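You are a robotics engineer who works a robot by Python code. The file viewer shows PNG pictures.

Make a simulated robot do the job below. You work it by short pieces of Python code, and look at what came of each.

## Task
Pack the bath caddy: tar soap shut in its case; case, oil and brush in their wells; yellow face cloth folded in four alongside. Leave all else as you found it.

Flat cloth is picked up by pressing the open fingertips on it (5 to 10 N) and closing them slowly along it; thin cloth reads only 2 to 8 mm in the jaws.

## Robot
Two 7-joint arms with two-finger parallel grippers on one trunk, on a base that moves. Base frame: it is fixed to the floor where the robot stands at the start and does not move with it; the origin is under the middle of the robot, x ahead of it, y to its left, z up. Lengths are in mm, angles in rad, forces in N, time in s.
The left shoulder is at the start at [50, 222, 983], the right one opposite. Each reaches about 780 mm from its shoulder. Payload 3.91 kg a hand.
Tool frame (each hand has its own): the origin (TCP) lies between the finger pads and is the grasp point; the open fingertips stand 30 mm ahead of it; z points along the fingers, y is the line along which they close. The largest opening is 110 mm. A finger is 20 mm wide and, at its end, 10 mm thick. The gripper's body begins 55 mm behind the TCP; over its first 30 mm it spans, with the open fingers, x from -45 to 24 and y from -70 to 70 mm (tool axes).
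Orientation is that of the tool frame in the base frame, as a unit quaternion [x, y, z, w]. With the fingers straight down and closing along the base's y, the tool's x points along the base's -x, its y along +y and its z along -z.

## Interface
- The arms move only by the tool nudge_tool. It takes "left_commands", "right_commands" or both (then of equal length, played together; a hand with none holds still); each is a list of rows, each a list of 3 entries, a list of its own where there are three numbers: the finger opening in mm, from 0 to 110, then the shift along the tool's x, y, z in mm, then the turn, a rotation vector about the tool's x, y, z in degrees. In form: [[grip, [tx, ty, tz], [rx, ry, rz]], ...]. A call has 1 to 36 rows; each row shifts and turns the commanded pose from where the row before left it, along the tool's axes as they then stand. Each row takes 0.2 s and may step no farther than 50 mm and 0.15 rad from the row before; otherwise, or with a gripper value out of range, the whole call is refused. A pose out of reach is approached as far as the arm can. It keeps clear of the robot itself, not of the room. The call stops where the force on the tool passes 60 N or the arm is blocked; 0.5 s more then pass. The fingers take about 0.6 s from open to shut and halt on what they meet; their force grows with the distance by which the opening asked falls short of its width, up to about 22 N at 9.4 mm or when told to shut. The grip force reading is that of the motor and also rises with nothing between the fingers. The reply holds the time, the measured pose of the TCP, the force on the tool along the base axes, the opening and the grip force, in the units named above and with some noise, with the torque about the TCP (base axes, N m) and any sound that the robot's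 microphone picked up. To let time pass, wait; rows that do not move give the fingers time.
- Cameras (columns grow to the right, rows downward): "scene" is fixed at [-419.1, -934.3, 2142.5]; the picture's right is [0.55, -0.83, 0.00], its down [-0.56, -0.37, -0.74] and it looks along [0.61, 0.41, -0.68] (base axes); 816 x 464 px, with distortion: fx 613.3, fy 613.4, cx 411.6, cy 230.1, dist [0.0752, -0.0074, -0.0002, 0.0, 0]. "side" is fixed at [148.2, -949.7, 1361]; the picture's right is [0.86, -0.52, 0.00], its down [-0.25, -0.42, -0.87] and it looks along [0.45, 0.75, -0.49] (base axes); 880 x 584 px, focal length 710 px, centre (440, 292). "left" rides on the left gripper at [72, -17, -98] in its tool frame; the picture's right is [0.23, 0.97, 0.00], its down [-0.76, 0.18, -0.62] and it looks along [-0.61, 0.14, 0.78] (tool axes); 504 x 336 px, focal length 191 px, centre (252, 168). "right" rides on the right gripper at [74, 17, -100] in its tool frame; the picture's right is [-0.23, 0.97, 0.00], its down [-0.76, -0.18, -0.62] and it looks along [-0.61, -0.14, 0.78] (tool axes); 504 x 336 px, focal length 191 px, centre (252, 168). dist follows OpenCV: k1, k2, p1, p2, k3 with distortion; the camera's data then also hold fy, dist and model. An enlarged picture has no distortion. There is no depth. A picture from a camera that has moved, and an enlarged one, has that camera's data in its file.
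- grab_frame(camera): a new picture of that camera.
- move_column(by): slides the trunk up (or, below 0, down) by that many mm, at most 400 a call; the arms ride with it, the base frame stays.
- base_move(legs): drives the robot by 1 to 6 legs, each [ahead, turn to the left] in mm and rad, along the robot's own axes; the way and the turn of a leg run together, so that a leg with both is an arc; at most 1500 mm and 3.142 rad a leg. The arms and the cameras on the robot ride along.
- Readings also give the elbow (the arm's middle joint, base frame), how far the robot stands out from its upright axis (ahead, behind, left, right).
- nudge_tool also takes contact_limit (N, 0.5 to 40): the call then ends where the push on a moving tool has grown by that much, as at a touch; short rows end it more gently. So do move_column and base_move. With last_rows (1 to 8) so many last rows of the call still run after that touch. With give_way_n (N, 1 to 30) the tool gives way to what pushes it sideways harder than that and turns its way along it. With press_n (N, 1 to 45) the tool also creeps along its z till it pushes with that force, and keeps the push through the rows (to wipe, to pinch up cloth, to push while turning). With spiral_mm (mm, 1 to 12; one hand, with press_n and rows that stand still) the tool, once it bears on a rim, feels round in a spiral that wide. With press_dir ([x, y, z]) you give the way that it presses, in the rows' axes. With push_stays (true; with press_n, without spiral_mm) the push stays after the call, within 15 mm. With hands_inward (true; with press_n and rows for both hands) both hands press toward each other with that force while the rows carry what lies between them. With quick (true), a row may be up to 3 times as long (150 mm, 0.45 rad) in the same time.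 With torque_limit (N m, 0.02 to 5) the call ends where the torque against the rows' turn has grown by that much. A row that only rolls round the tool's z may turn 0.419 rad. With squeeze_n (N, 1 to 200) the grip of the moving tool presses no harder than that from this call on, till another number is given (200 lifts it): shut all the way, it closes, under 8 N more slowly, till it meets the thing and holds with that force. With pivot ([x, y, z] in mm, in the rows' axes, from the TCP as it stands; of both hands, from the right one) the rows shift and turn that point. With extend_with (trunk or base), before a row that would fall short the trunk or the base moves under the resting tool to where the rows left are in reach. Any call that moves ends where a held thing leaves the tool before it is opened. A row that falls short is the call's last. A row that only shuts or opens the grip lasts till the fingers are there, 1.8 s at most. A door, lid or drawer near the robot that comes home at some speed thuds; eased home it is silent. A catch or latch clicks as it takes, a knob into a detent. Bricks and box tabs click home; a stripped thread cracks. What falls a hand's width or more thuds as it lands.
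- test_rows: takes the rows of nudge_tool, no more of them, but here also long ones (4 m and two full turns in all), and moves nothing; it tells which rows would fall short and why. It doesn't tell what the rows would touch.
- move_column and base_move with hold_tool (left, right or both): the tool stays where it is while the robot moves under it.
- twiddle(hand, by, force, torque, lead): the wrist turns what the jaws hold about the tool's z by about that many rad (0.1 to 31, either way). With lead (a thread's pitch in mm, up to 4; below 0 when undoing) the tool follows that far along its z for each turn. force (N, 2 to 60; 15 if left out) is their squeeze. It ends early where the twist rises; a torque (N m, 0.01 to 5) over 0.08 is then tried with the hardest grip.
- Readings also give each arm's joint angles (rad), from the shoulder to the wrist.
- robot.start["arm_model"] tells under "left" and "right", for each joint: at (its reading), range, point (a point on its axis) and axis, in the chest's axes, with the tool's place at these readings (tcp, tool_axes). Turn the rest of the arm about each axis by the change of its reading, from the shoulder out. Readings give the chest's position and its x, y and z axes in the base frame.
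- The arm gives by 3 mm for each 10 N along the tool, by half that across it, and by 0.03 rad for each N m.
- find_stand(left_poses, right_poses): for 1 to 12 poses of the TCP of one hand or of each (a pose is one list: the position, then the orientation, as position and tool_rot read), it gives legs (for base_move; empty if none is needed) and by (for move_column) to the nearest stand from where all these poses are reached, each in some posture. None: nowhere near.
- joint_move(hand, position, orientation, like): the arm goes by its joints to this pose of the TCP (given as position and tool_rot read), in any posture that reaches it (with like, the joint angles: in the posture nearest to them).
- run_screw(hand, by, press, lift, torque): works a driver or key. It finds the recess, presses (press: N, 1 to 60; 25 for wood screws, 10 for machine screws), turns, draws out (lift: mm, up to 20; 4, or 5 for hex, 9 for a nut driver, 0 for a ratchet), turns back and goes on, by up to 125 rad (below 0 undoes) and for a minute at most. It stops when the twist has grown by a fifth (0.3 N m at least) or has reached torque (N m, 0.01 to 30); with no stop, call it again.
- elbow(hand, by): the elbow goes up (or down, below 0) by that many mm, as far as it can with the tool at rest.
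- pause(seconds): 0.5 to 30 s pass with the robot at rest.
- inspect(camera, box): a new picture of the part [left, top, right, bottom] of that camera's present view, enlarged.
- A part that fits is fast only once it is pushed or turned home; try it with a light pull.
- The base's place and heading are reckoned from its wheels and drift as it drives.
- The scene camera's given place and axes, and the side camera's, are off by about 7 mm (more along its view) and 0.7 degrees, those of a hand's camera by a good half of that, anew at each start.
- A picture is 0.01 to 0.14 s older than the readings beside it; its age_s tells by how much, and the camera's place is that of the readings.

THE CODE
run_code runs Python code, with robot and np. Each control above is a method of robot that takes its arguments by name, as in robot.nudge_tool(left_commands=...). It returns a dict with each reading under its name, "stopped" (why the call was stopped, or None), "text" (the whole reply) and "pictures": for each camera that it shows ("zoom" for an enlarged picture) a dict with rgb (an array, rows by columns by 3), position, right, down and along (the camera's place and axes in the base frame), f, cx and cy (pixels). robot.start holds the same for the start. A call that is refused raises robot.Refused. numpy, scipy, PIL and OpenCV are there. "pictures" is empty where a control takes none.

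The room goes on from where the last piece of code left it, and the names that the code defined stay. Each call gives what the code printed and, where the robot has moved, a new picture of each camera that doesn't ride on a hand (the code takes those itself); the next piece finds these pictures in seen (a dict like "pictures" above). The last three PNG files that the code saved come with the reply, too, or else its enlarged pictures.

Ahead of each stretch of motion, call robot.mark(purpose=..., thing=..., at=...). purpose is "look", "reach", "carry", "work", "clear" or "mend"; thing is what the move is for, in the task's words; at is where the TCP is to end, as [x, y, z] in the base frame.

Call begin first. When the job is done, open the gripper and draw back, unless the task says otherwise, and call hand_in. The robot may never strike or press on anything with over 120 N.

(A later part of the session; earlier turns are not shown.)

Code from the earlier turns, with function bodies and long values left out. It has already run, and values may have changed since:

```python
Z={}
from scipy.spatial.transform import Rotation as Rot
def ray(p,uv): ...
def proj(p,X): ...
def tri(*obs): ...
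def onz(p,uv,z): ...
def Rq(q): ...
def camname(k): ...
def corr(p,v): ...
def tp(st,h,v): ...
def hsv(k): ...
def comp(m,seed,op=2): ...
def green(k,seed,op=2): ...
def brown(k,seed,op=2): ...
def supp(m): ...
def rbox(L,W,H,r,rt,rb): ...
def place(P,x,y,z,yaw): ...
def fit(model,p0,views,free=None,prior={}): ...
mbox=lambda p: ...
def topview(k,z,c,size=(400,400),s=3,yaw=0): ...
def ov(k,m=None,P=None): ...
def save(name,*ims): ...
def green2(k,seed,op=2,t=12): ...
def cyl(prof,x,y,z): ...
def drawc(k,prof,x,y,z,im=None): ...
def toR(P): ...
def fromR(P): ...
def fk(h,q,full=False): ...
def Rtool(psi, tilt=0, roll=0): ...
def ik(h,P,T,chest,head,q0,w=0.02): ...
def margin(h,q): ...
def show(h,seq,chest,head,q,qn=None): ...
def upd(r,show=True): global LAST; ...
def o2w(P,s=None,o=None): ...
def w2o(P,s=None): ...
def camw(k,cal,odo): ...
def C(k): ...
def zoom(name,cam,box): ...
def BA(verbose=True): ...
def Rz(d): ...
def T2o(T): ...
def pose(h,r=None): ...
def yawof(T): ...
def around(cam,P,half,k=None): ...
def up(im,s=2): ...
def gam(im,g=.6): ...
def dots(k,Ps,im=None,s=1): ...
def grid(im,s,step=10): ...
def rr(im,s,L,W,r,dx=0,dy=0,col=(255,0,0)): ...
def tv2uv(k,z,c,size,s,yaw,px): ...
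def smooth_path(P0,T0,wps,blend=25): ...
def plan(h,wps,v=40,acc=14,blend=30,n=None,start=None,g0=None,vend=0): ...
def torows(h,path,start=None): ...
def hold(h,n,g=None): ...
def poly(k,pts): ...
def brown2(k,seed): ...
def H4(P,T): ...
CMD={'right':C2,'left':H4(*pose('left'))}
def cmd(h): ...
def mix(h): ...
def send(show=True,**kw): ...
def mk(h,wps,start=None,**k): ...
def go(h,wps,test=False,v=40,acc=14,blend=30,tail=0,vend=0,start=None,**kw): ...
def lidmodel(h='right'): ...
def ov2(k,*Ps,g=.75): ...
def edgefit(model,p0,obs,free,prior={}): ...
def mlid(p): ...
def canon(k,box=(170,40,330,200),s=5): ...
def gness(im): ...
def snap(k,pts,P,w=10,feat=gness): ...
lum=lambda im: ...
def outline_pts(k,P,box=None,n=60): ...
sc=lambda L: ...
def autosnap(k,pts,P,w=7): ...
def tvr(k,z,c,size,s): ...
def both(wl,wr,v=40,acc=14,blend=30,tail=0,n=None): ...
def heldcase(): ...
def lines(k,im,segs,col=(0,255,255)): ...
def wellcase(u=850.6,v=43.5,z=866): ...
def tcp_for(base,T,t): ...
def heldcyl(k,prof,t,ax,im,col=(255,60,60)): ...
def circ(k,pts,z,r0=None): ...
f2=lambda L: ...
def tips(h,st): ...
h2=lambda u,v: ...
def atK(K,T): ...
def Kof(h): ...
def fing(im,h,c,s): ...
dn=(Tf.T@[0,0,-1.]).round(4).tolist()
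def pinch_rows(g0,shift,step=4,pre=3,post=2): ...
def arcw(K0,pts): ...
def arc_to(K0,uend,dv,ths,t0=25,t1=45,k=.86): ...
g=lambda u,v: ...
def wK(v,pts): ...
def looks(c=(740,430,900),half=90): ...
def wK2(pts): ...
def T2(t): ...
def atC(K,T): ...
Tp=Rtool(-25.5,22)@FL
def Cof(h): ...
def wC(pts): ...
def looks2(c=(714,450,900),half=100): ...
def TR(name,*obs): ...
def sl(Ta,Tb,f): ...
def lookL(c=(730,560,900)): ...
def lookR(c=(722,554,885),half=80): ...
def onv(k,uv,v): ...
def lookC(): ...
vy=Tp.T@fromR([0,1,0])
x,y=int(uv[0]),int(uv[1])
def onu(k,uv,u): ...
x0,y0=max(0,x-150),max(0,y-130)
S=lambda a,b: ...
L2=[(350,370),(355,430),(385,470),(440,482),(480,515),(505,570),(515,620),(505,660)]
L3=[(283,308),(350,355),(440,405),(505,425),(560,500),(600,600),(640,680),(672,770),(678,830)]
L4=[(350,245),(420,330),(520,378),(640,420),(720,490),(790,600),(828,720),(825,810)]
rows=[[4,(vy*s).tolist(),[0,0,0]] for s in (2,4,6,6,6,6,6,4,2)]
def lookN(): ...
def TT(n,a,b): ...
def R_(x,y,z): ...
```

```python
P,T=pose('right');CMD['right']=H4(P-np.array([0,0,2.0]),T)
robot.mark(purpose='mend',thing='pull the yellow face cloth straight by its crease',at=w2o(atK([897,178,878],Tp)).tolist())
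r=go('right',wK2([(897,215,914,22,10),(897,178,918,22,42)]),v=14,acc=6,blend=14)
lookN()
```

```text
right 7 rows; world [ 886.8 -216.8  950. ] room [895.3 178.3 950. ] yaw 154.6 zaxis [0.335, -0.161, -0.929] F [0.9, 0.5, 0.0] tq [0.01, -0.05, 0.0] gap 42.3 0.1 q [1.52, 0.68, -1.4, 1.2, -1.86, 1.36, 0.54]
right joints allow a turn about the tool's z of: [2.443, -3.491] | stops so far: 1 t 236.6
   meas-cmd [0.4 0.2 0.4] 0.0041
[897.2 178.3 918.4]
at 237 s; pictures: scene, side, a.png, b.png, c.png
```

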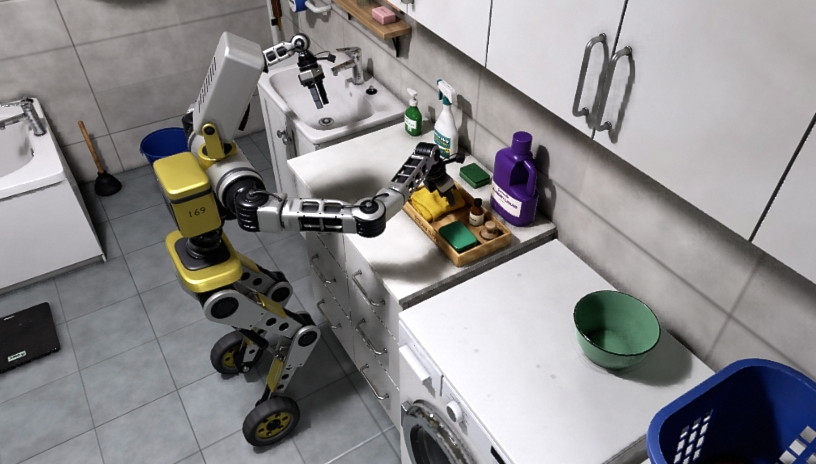

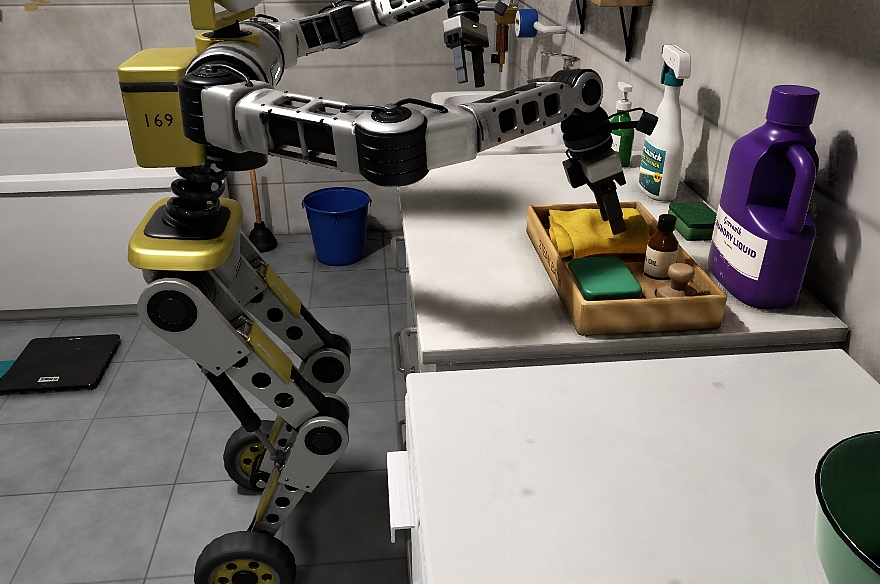

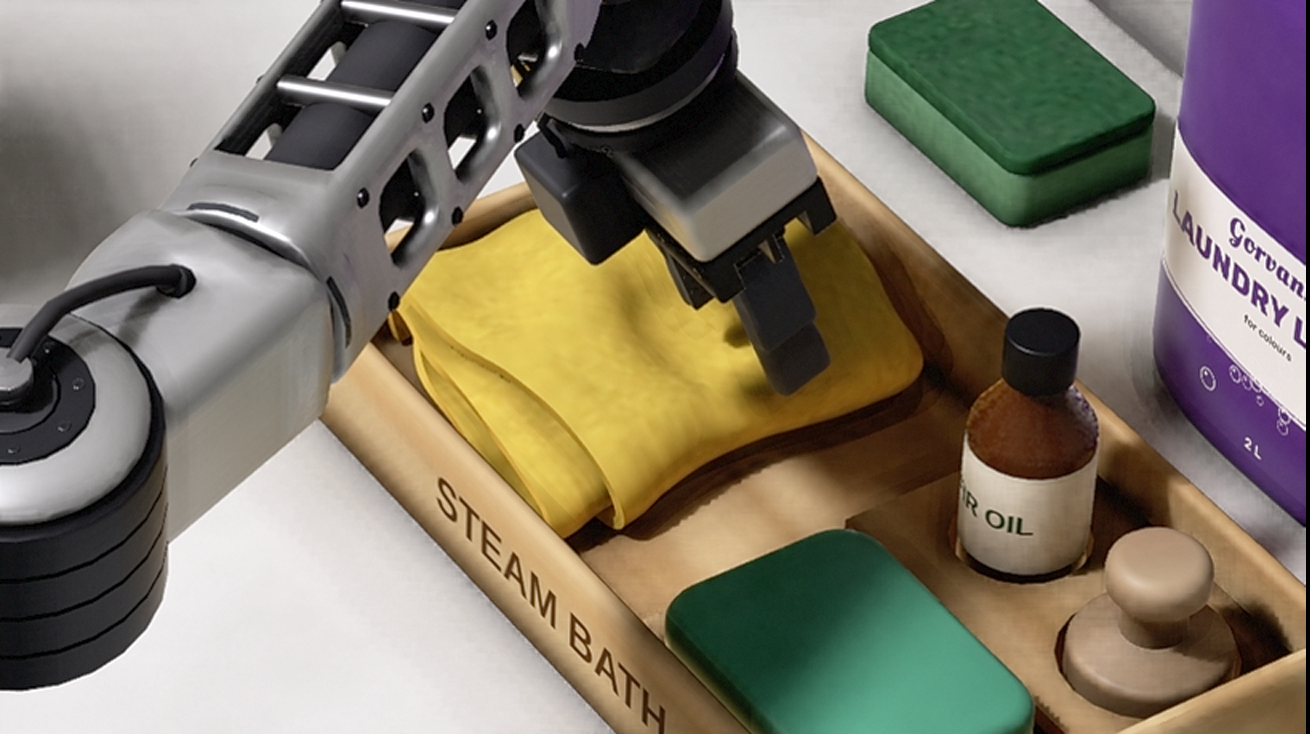

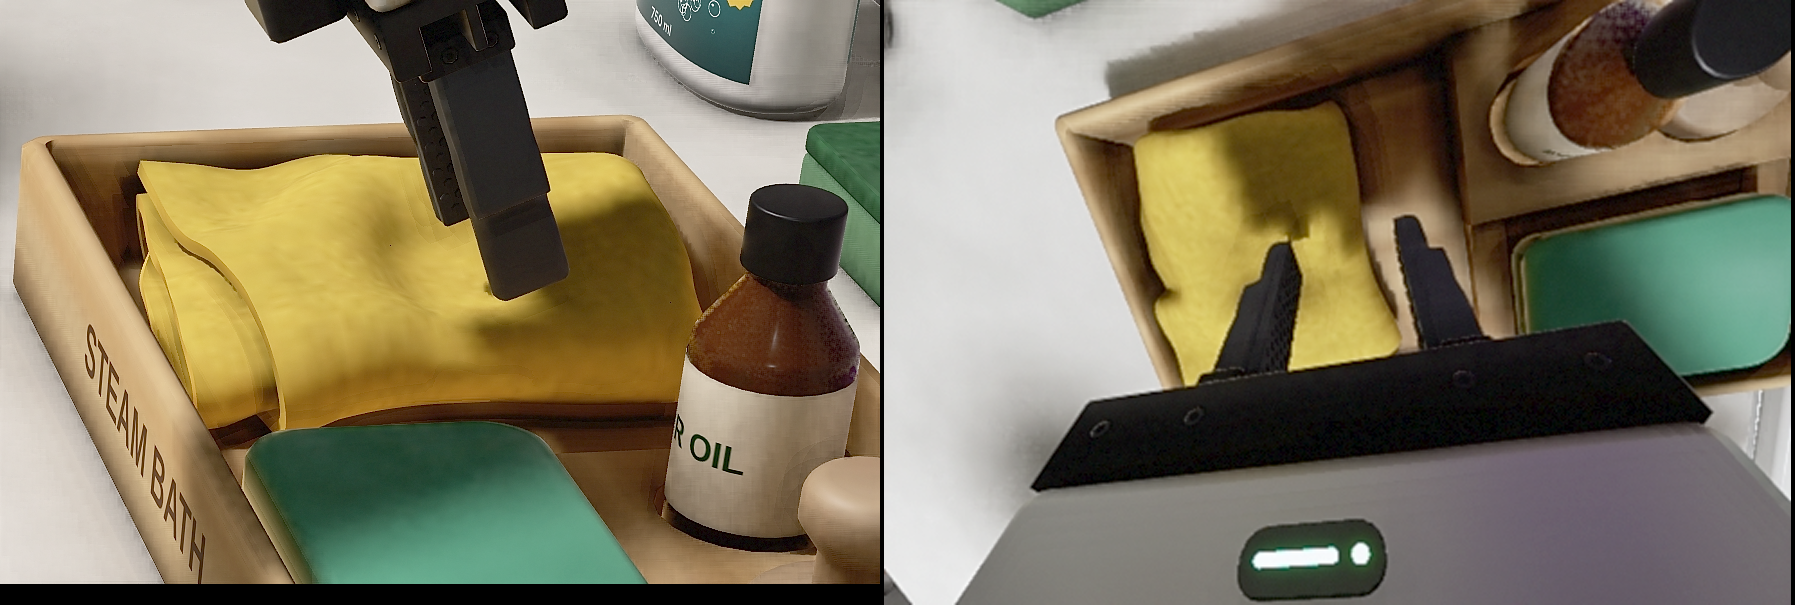

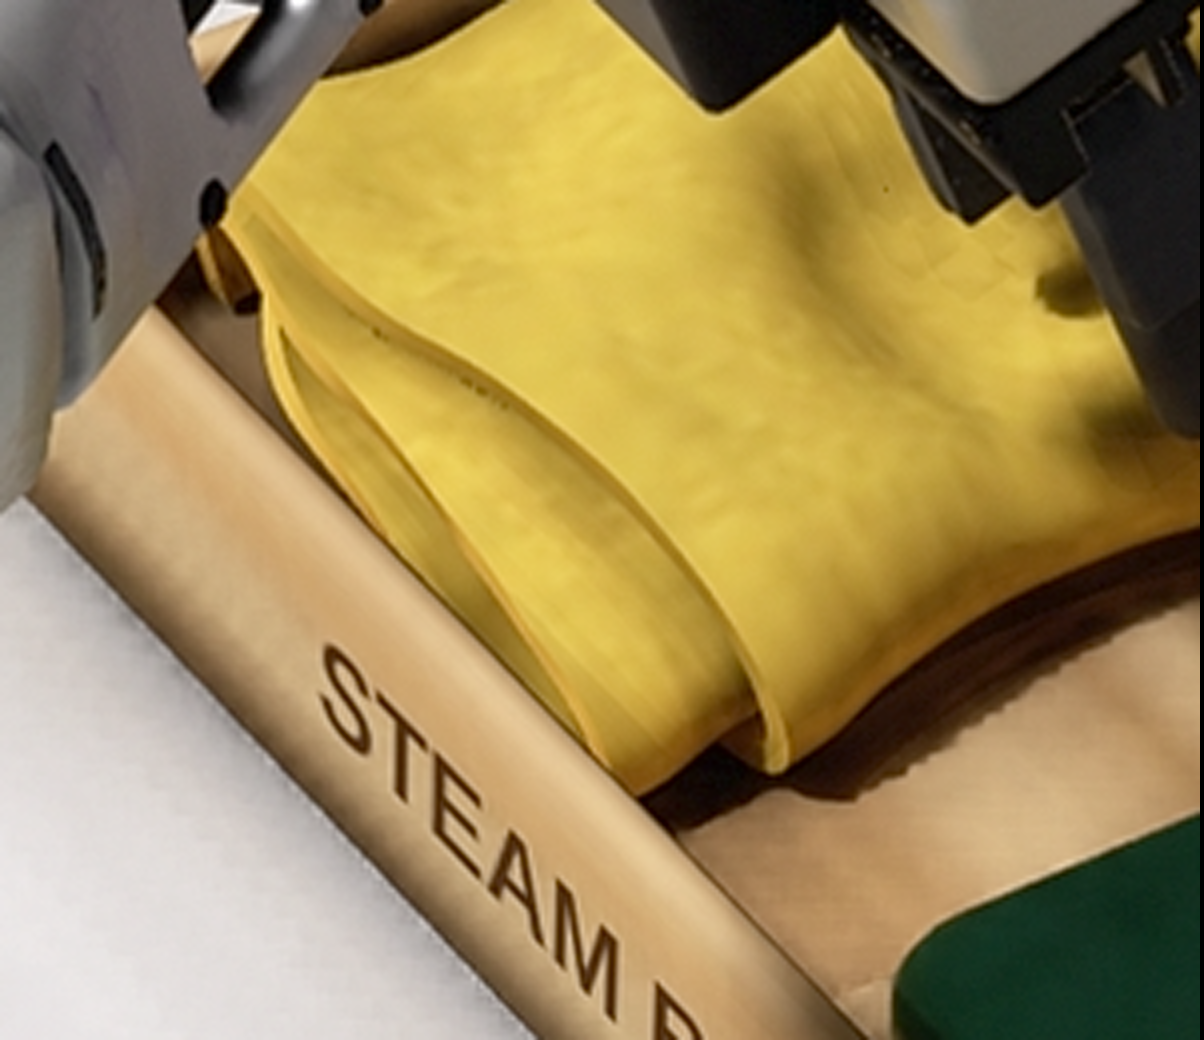

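```python
uax=fromR([1,0,0]);vax=fromR([0,1,0])
def Trol(a): return Rot.from_rotvec(np.radians(a)*uax).as_matrix()@Tp
Tr=Trol(10)
wp=[(atK([896,182,884],Tr),Tr,42)]
rows=go('right',wp,test=True,v=10,acc=5)
r=send(right_commands=rows)
lookN()
```

```text
7 every row is in reach
right 7 rows; world [ 884.6 -216.9  915.4] room [893.4 177.3 915.4] yaw 154.4 zaxis [0.407, -0.014, -0.913] F [-0.5, -0.2, 0.6] tq [-0.01, -0.04, 0.03] gap 42.3 0.1 q [1.41, 0.73, -1.33, 1.19, -1.74, 1.23, 0.49]
right joints allow a turn about the tool's z of: [2.443, -3.491] | stops so far: 1 t 238.3
   meas-cmd [-0.3  1.   0.3] 0.0033
[895.4 182.9 884.3]
at 238 s; pictures: scene, side, a.png, b.png, c.png
```

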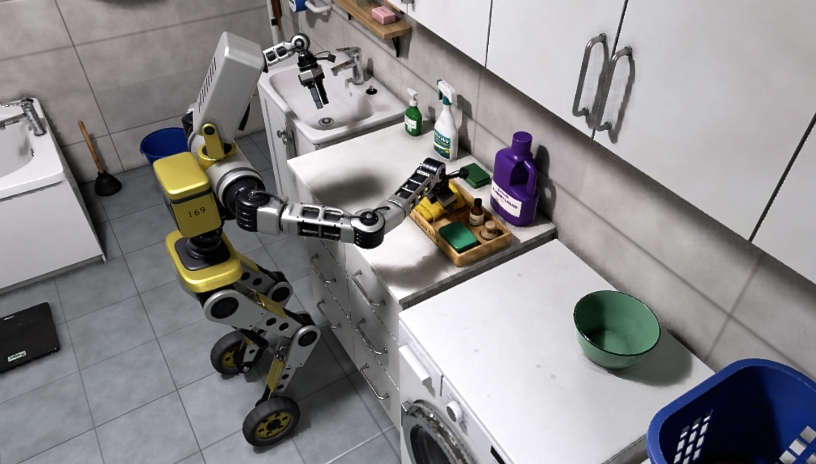

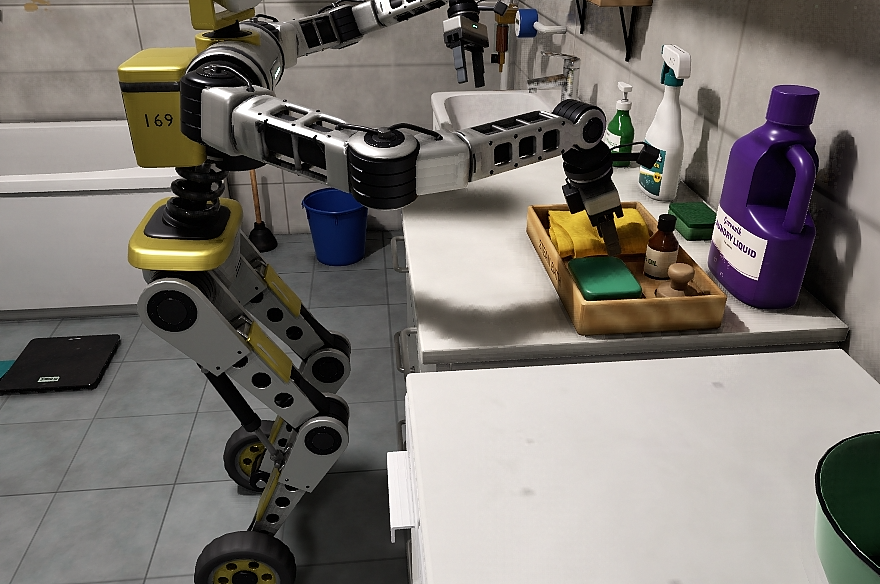

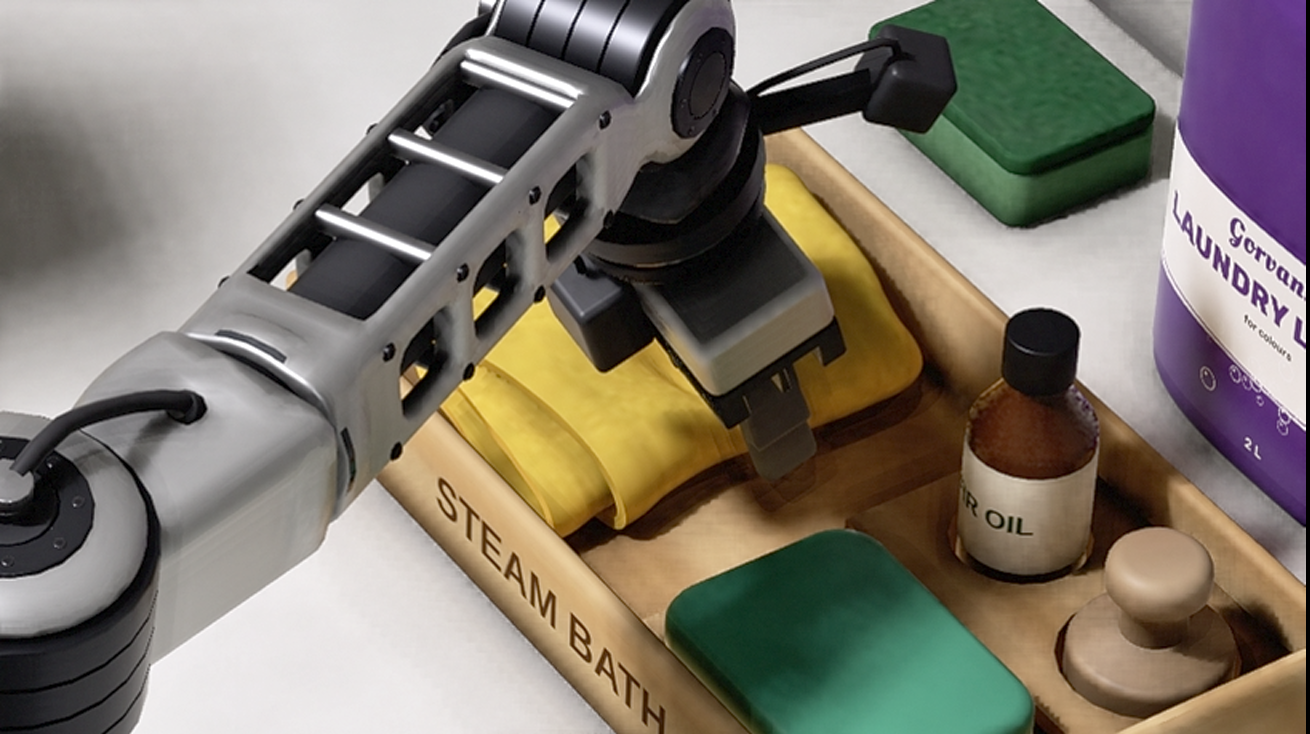

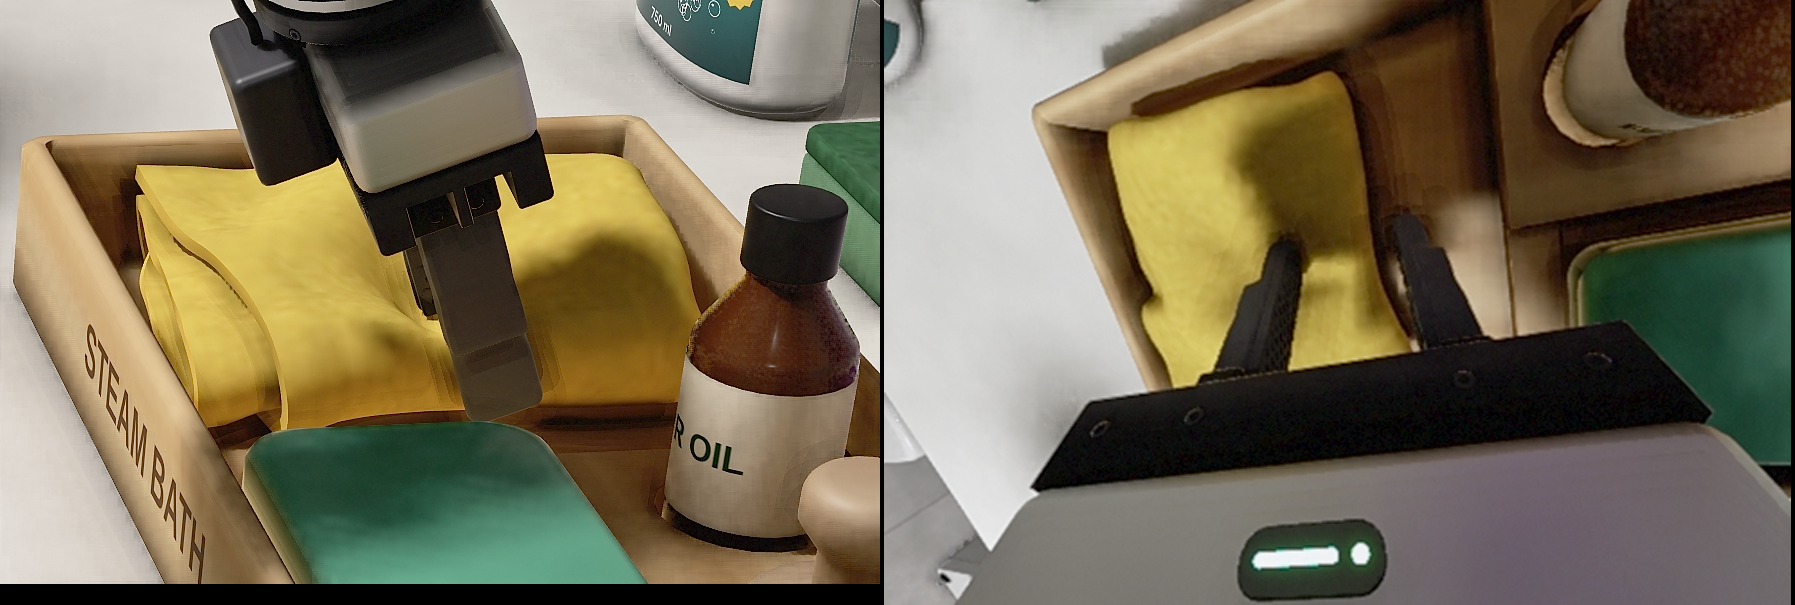

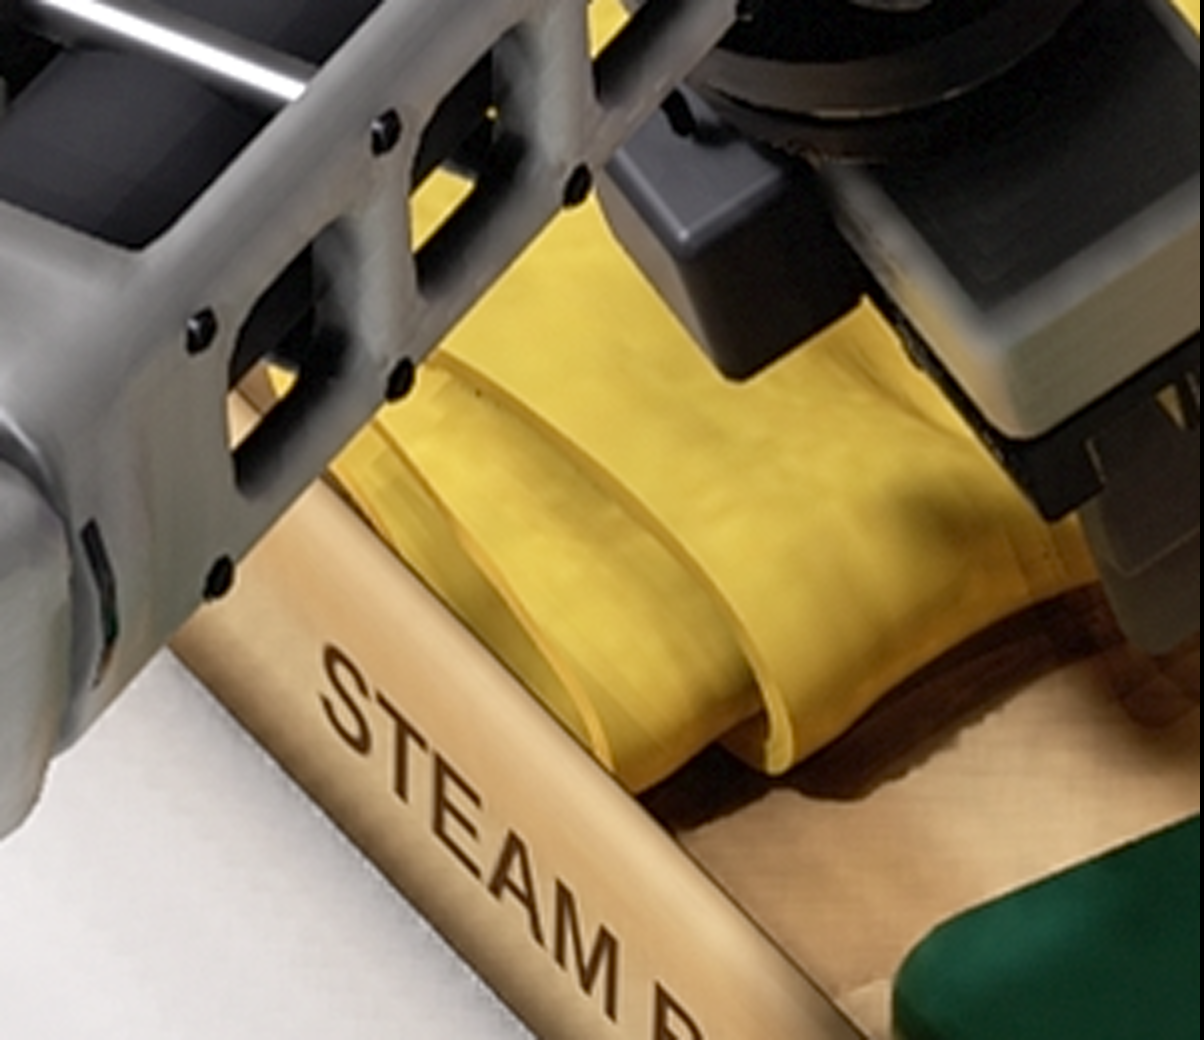

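```python
dr=(Tr.T@np.array([0,0,-1.])).round(4);vr=Tr.T@vax
rows=pinch_rows(42,vr*11,step=4,pre=4,post=3)
r=send(right_commands=rows,press_n=3,press_dir=dr.tolist())
lookN()
```

```text
right 17 rows; world [ 889.9 -207.1  913.7] room [894.1 188.4 913.7] yaw 154.6 zaxis [0.409, -0.015, -0.913] F [-0.9, -0.8, 3.2] tq [-0.02, -0.01, -0.01] gap 9.2 22.4 q [1.41, 0.71, -1.34, 1.21, -1.76, 1.23, 0.52]
left_mean force: [0.25, 0.12, -0.05] | right_mean force: [-0.23, -0.64, 3.63] | right joints allow a turn about the tool's z of: [2.443, -3.491] | stops so far: 1 t 241.9
[896.1 193.9 882.6]
at 242 s; pictures: scene, side, a.png, b.png, c.png
```

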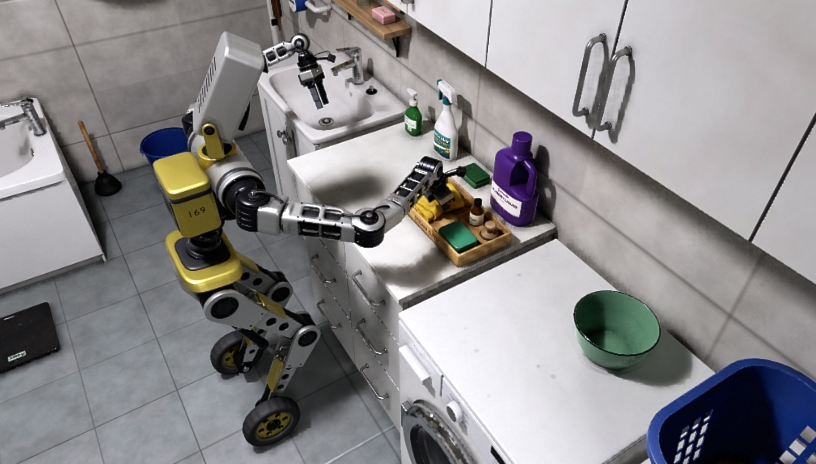

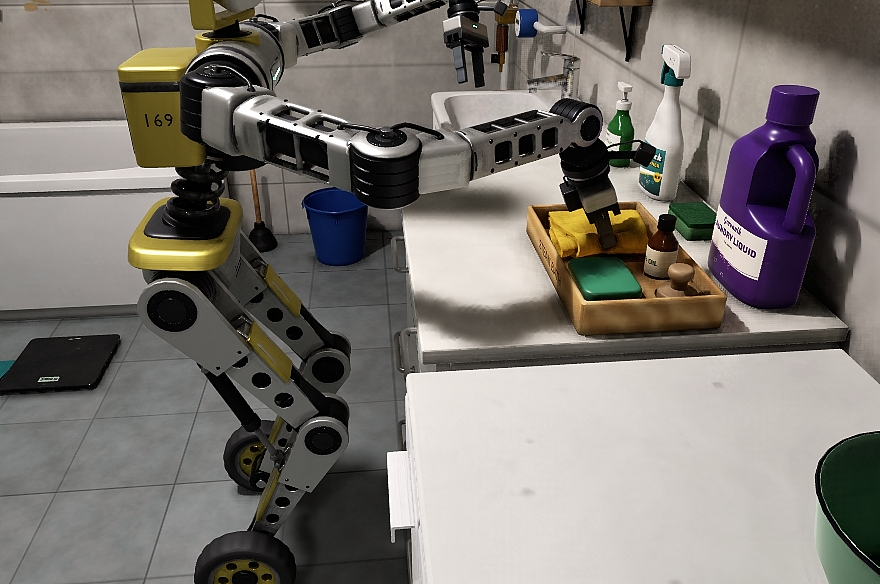

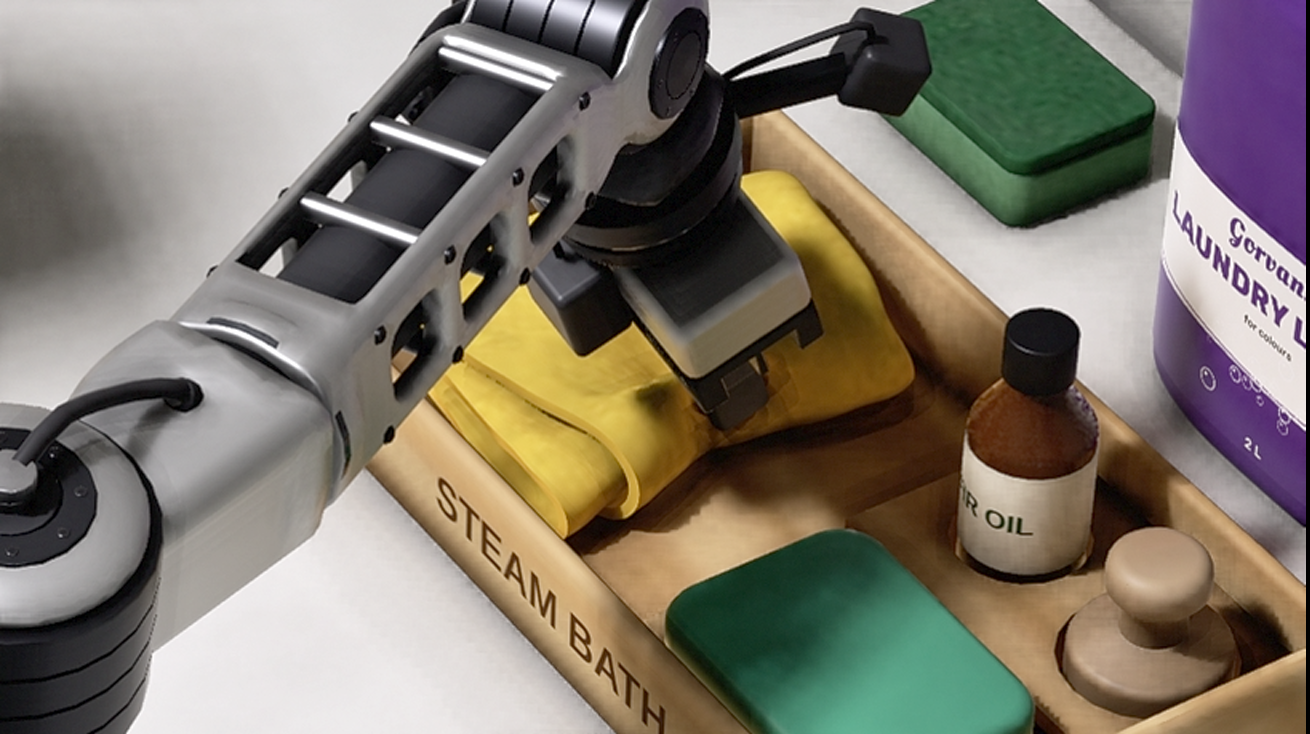

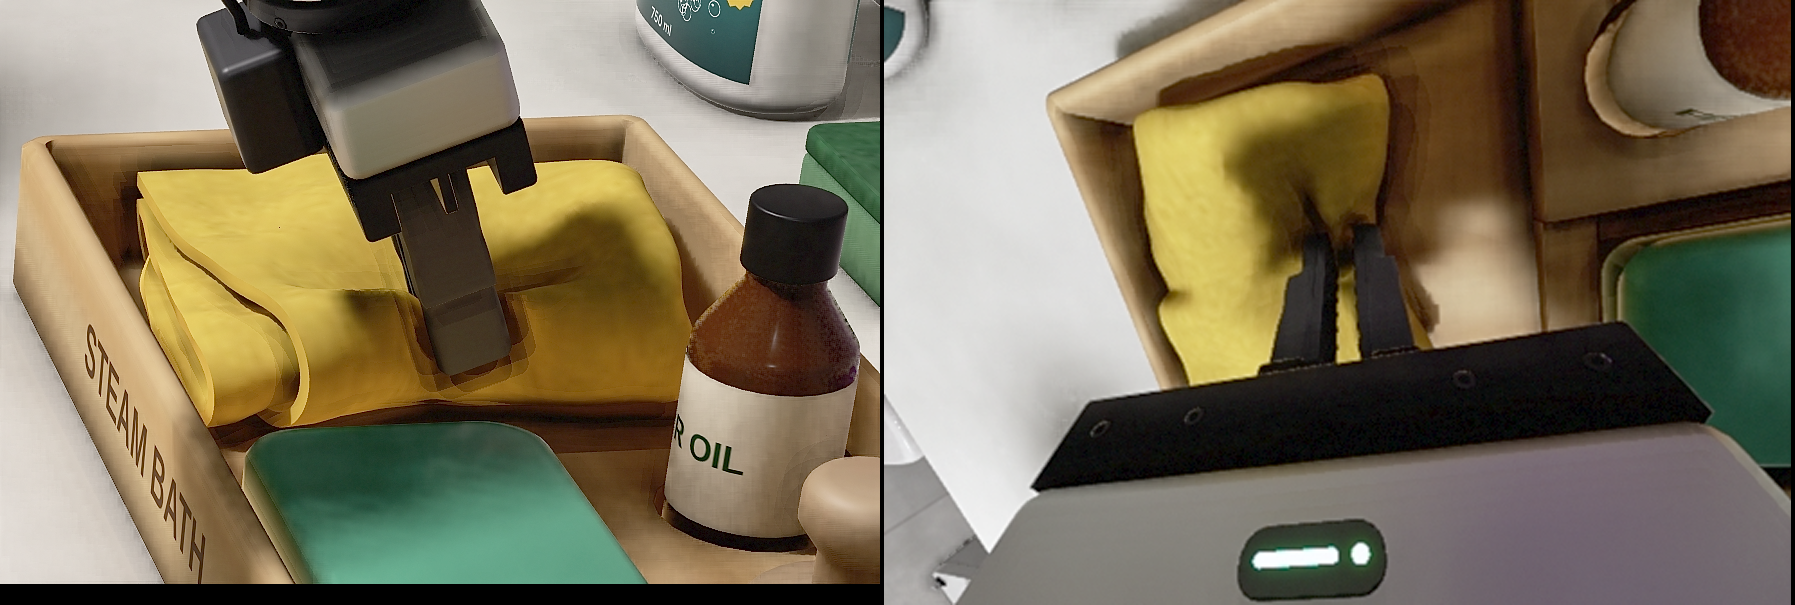

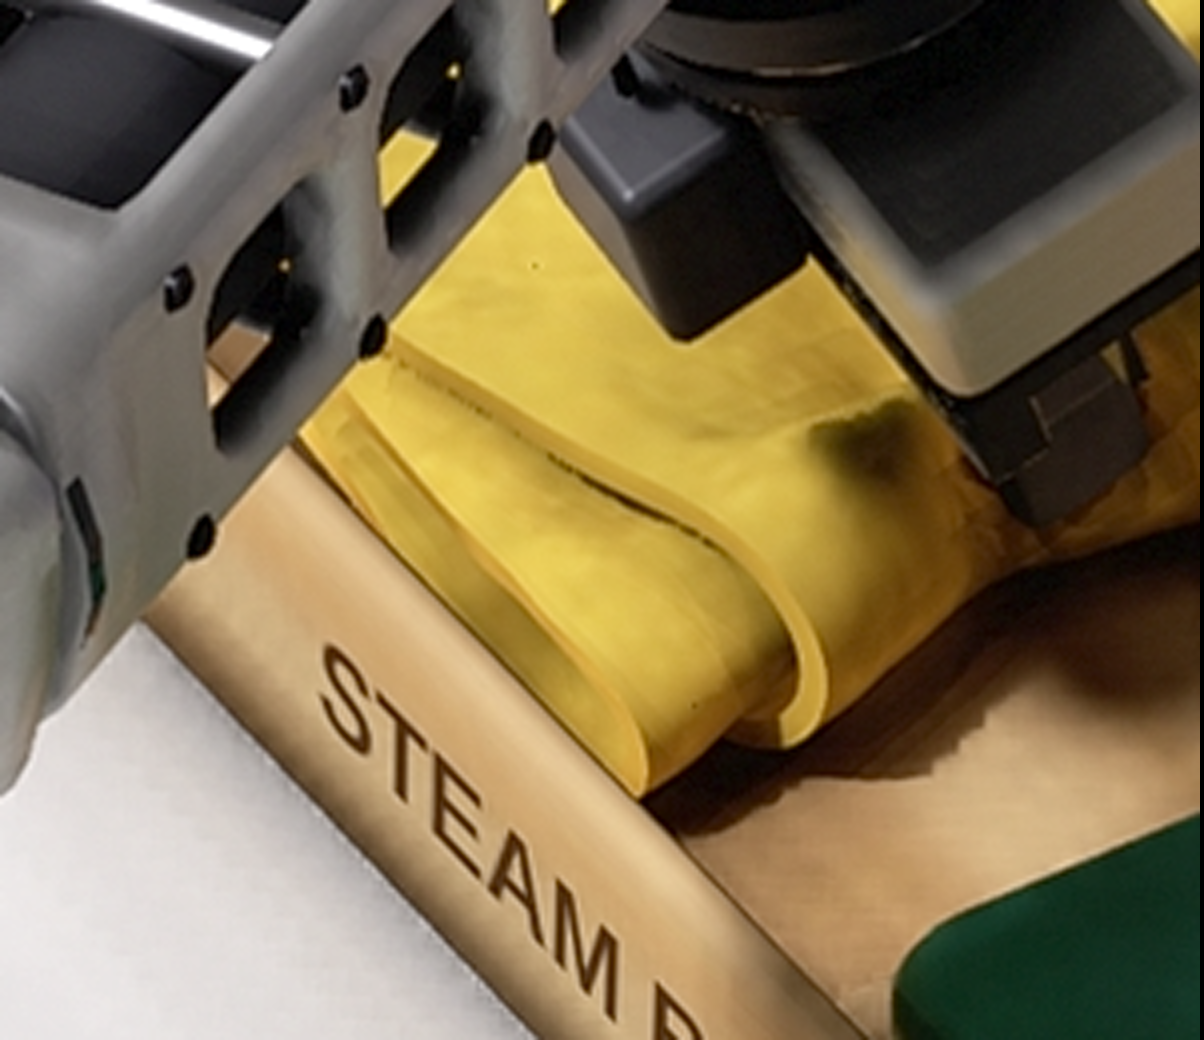

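```python
P,T=pose('right');CMD['right']=H4(P-np.array([0,0,1.5]),T)
Tr2=Trol(6)
wp=[(atK([896,188,905],Tr),Tr,0),(atK([896,162,938],Tr2),Tr2,0)]
r=go('right',wp,v=12,acc=5,blend=12)
lookN()
```

```text
right 8 rows; world [ 878.1 -233.5  969.6] room [894.5 159.4 969.6] yaw 154.6 zaxis [0.376, -0.073, -0.924] F [0.3, -0.2, -0.3] tq [-0.02, 0.04, -0.04] gap 8.9 22.4 q [1.52, 0.73, -1.33, 1.18, -1.76, 1.36, 0.46]
right joints allow a turn about the tool's z of: [2.618, -3.316] | stops so far: 1 t 244.0
   meas-cmd [0.7 0.5 0.2] 0.0045
[896.3 162.7 938.2]
at 244 s; pictures: scene, side, a.png, b.png, c.png
```

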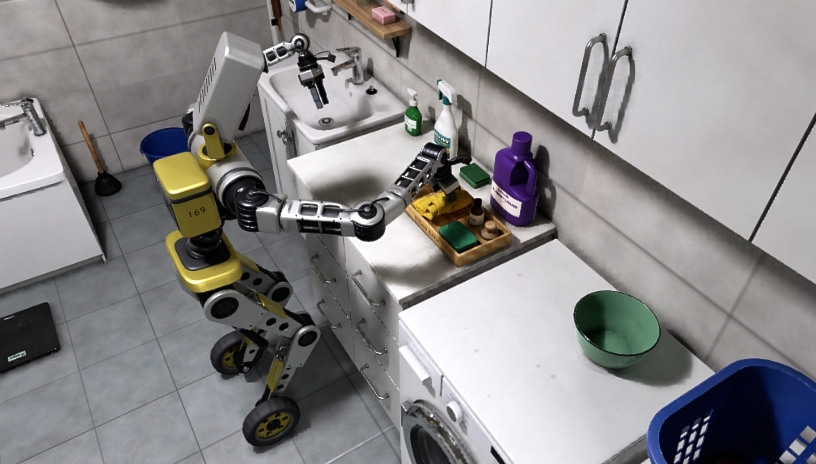

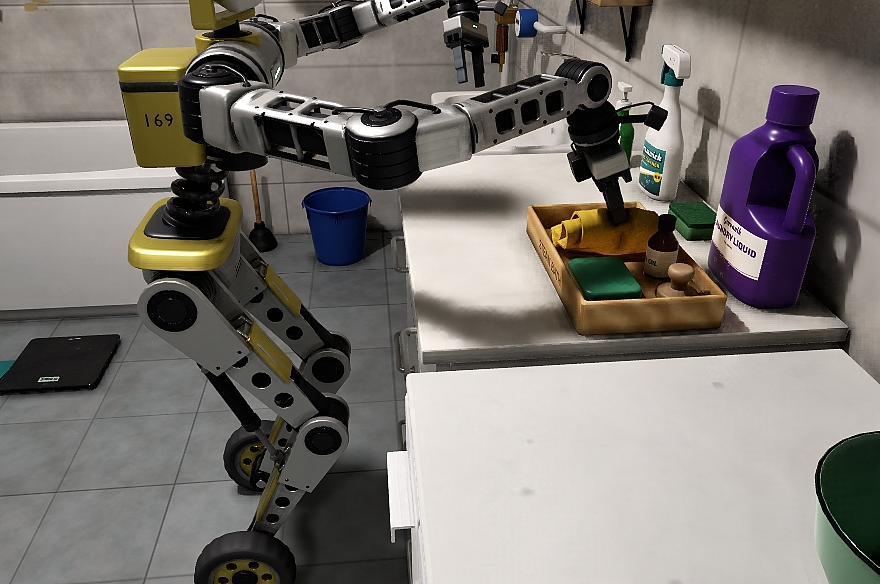

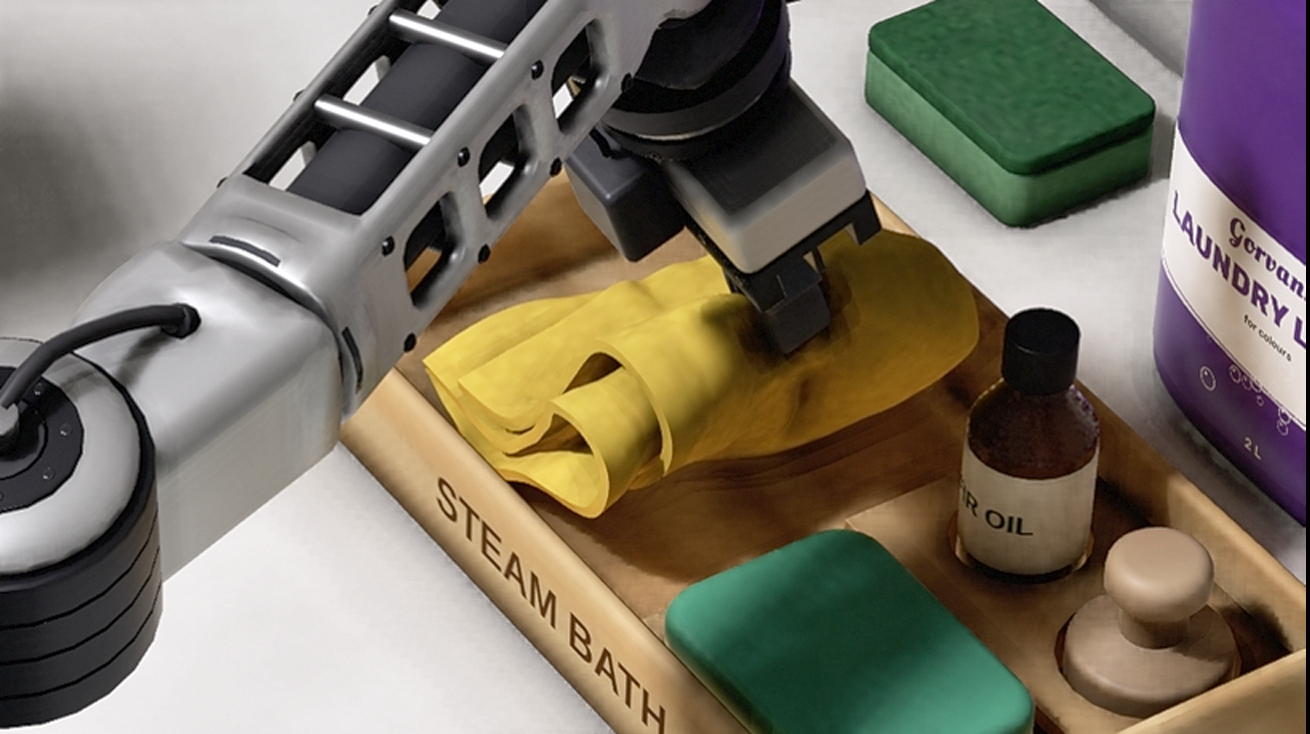

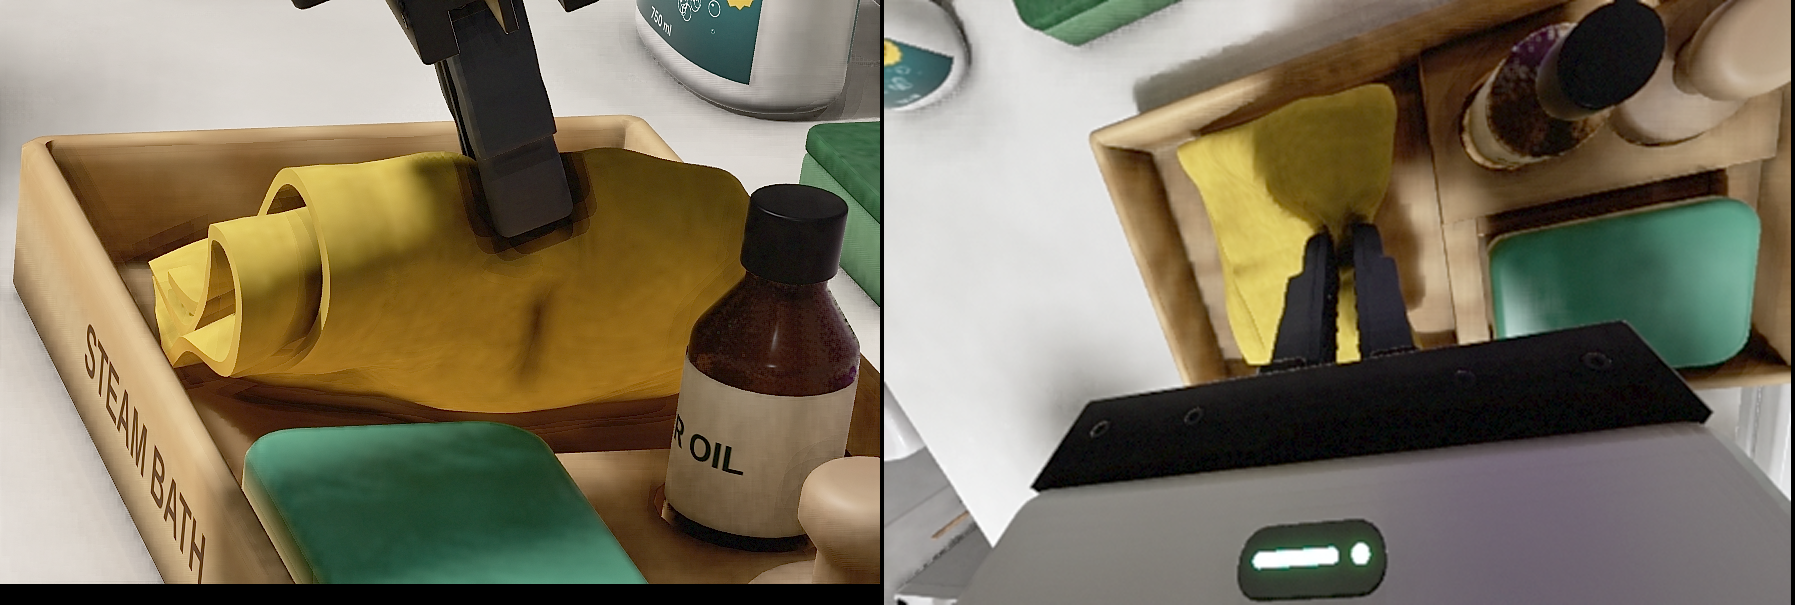

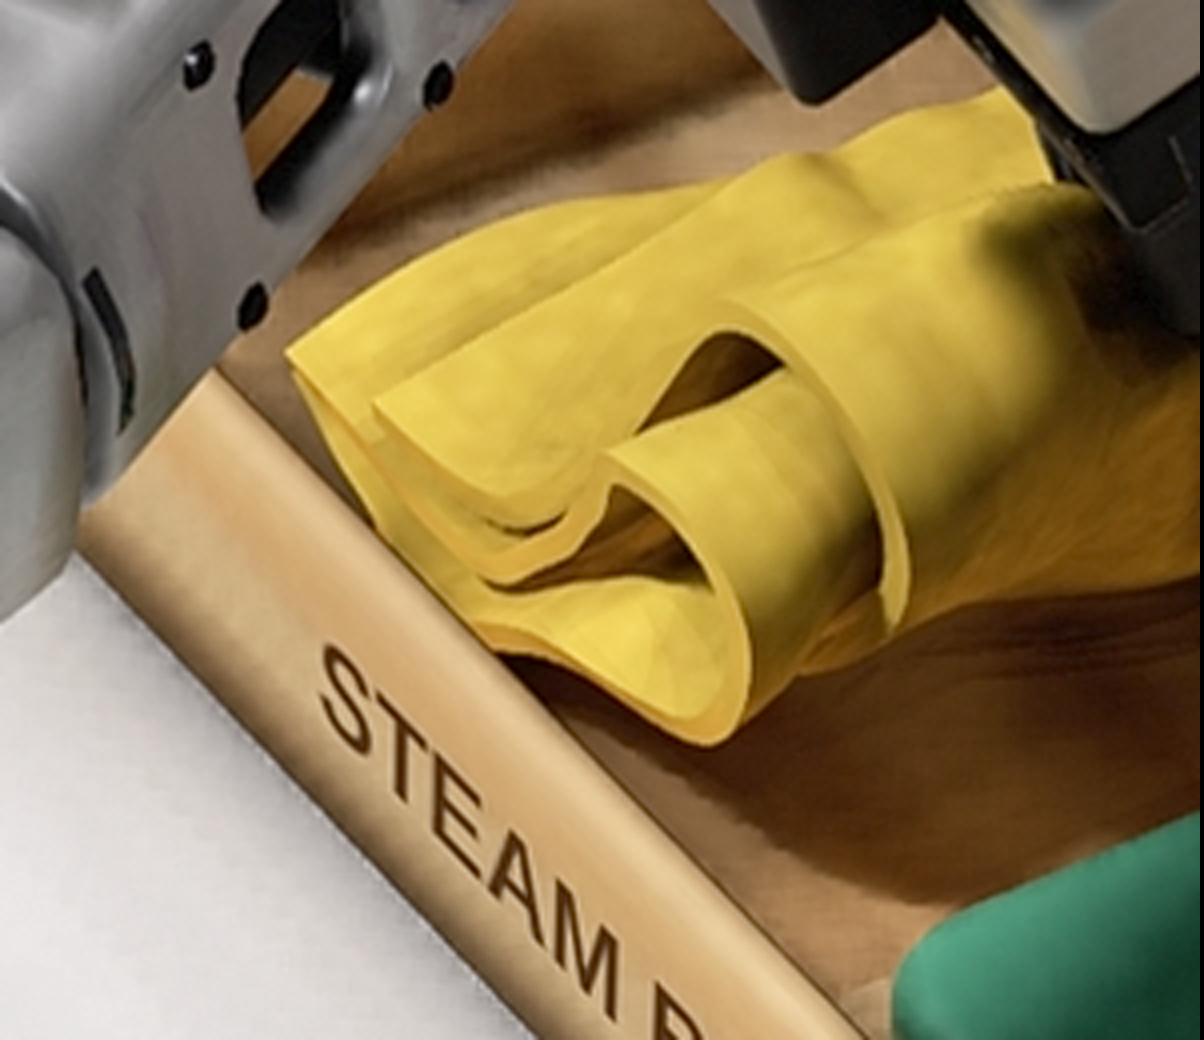

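```python
TT('L3 corner',(288,355),(150,262));TT('L4 corner',(375,405),(168,275))
print('left far',R_(1180,150,880),'left mid',R_(1222,250,875),R_(1240,345,875))
Tr3=Trol(0)
wp=[(atK([896,142,918],Tr3),Tr3,0),(atK([896,139,896],Tr3),Tr3,0)]
r=go('right',wp,v=11,acc=5,blend=12)
lookN()
```

```text
L3 corner [831. 261. 881.] [0.3, 0.3]
L4 corner [831. 240. 886.] [0.2, 0.2]
left far [978. 262. 880.] left mid [913. 259. 875.] [844. 268. 875.]
right 7 rows; world [ 869.5 -253.3  927.2] room [895.1 137.9 927.2] yaw 154.6 zaxis [0.334, -0.156, -0.93] F [0.3, -0.2, -0.5] tq [0.05, -0.08, 0.01] gap 9.0 22.0 q [1.47, 0.74, -1.38, 1.18, -1.85, 1.31, 0.45]
right joints allow a turn about the tool's z of: [2.618, -3.491] | stops so far: 1 t 246.0
   meas-cmd [ 0.5 -1.5 -0.4] 0.0071
[896.9 138.  895.6]
at 246 s; pictures: scene, side, a.png, b.png, c.png
```

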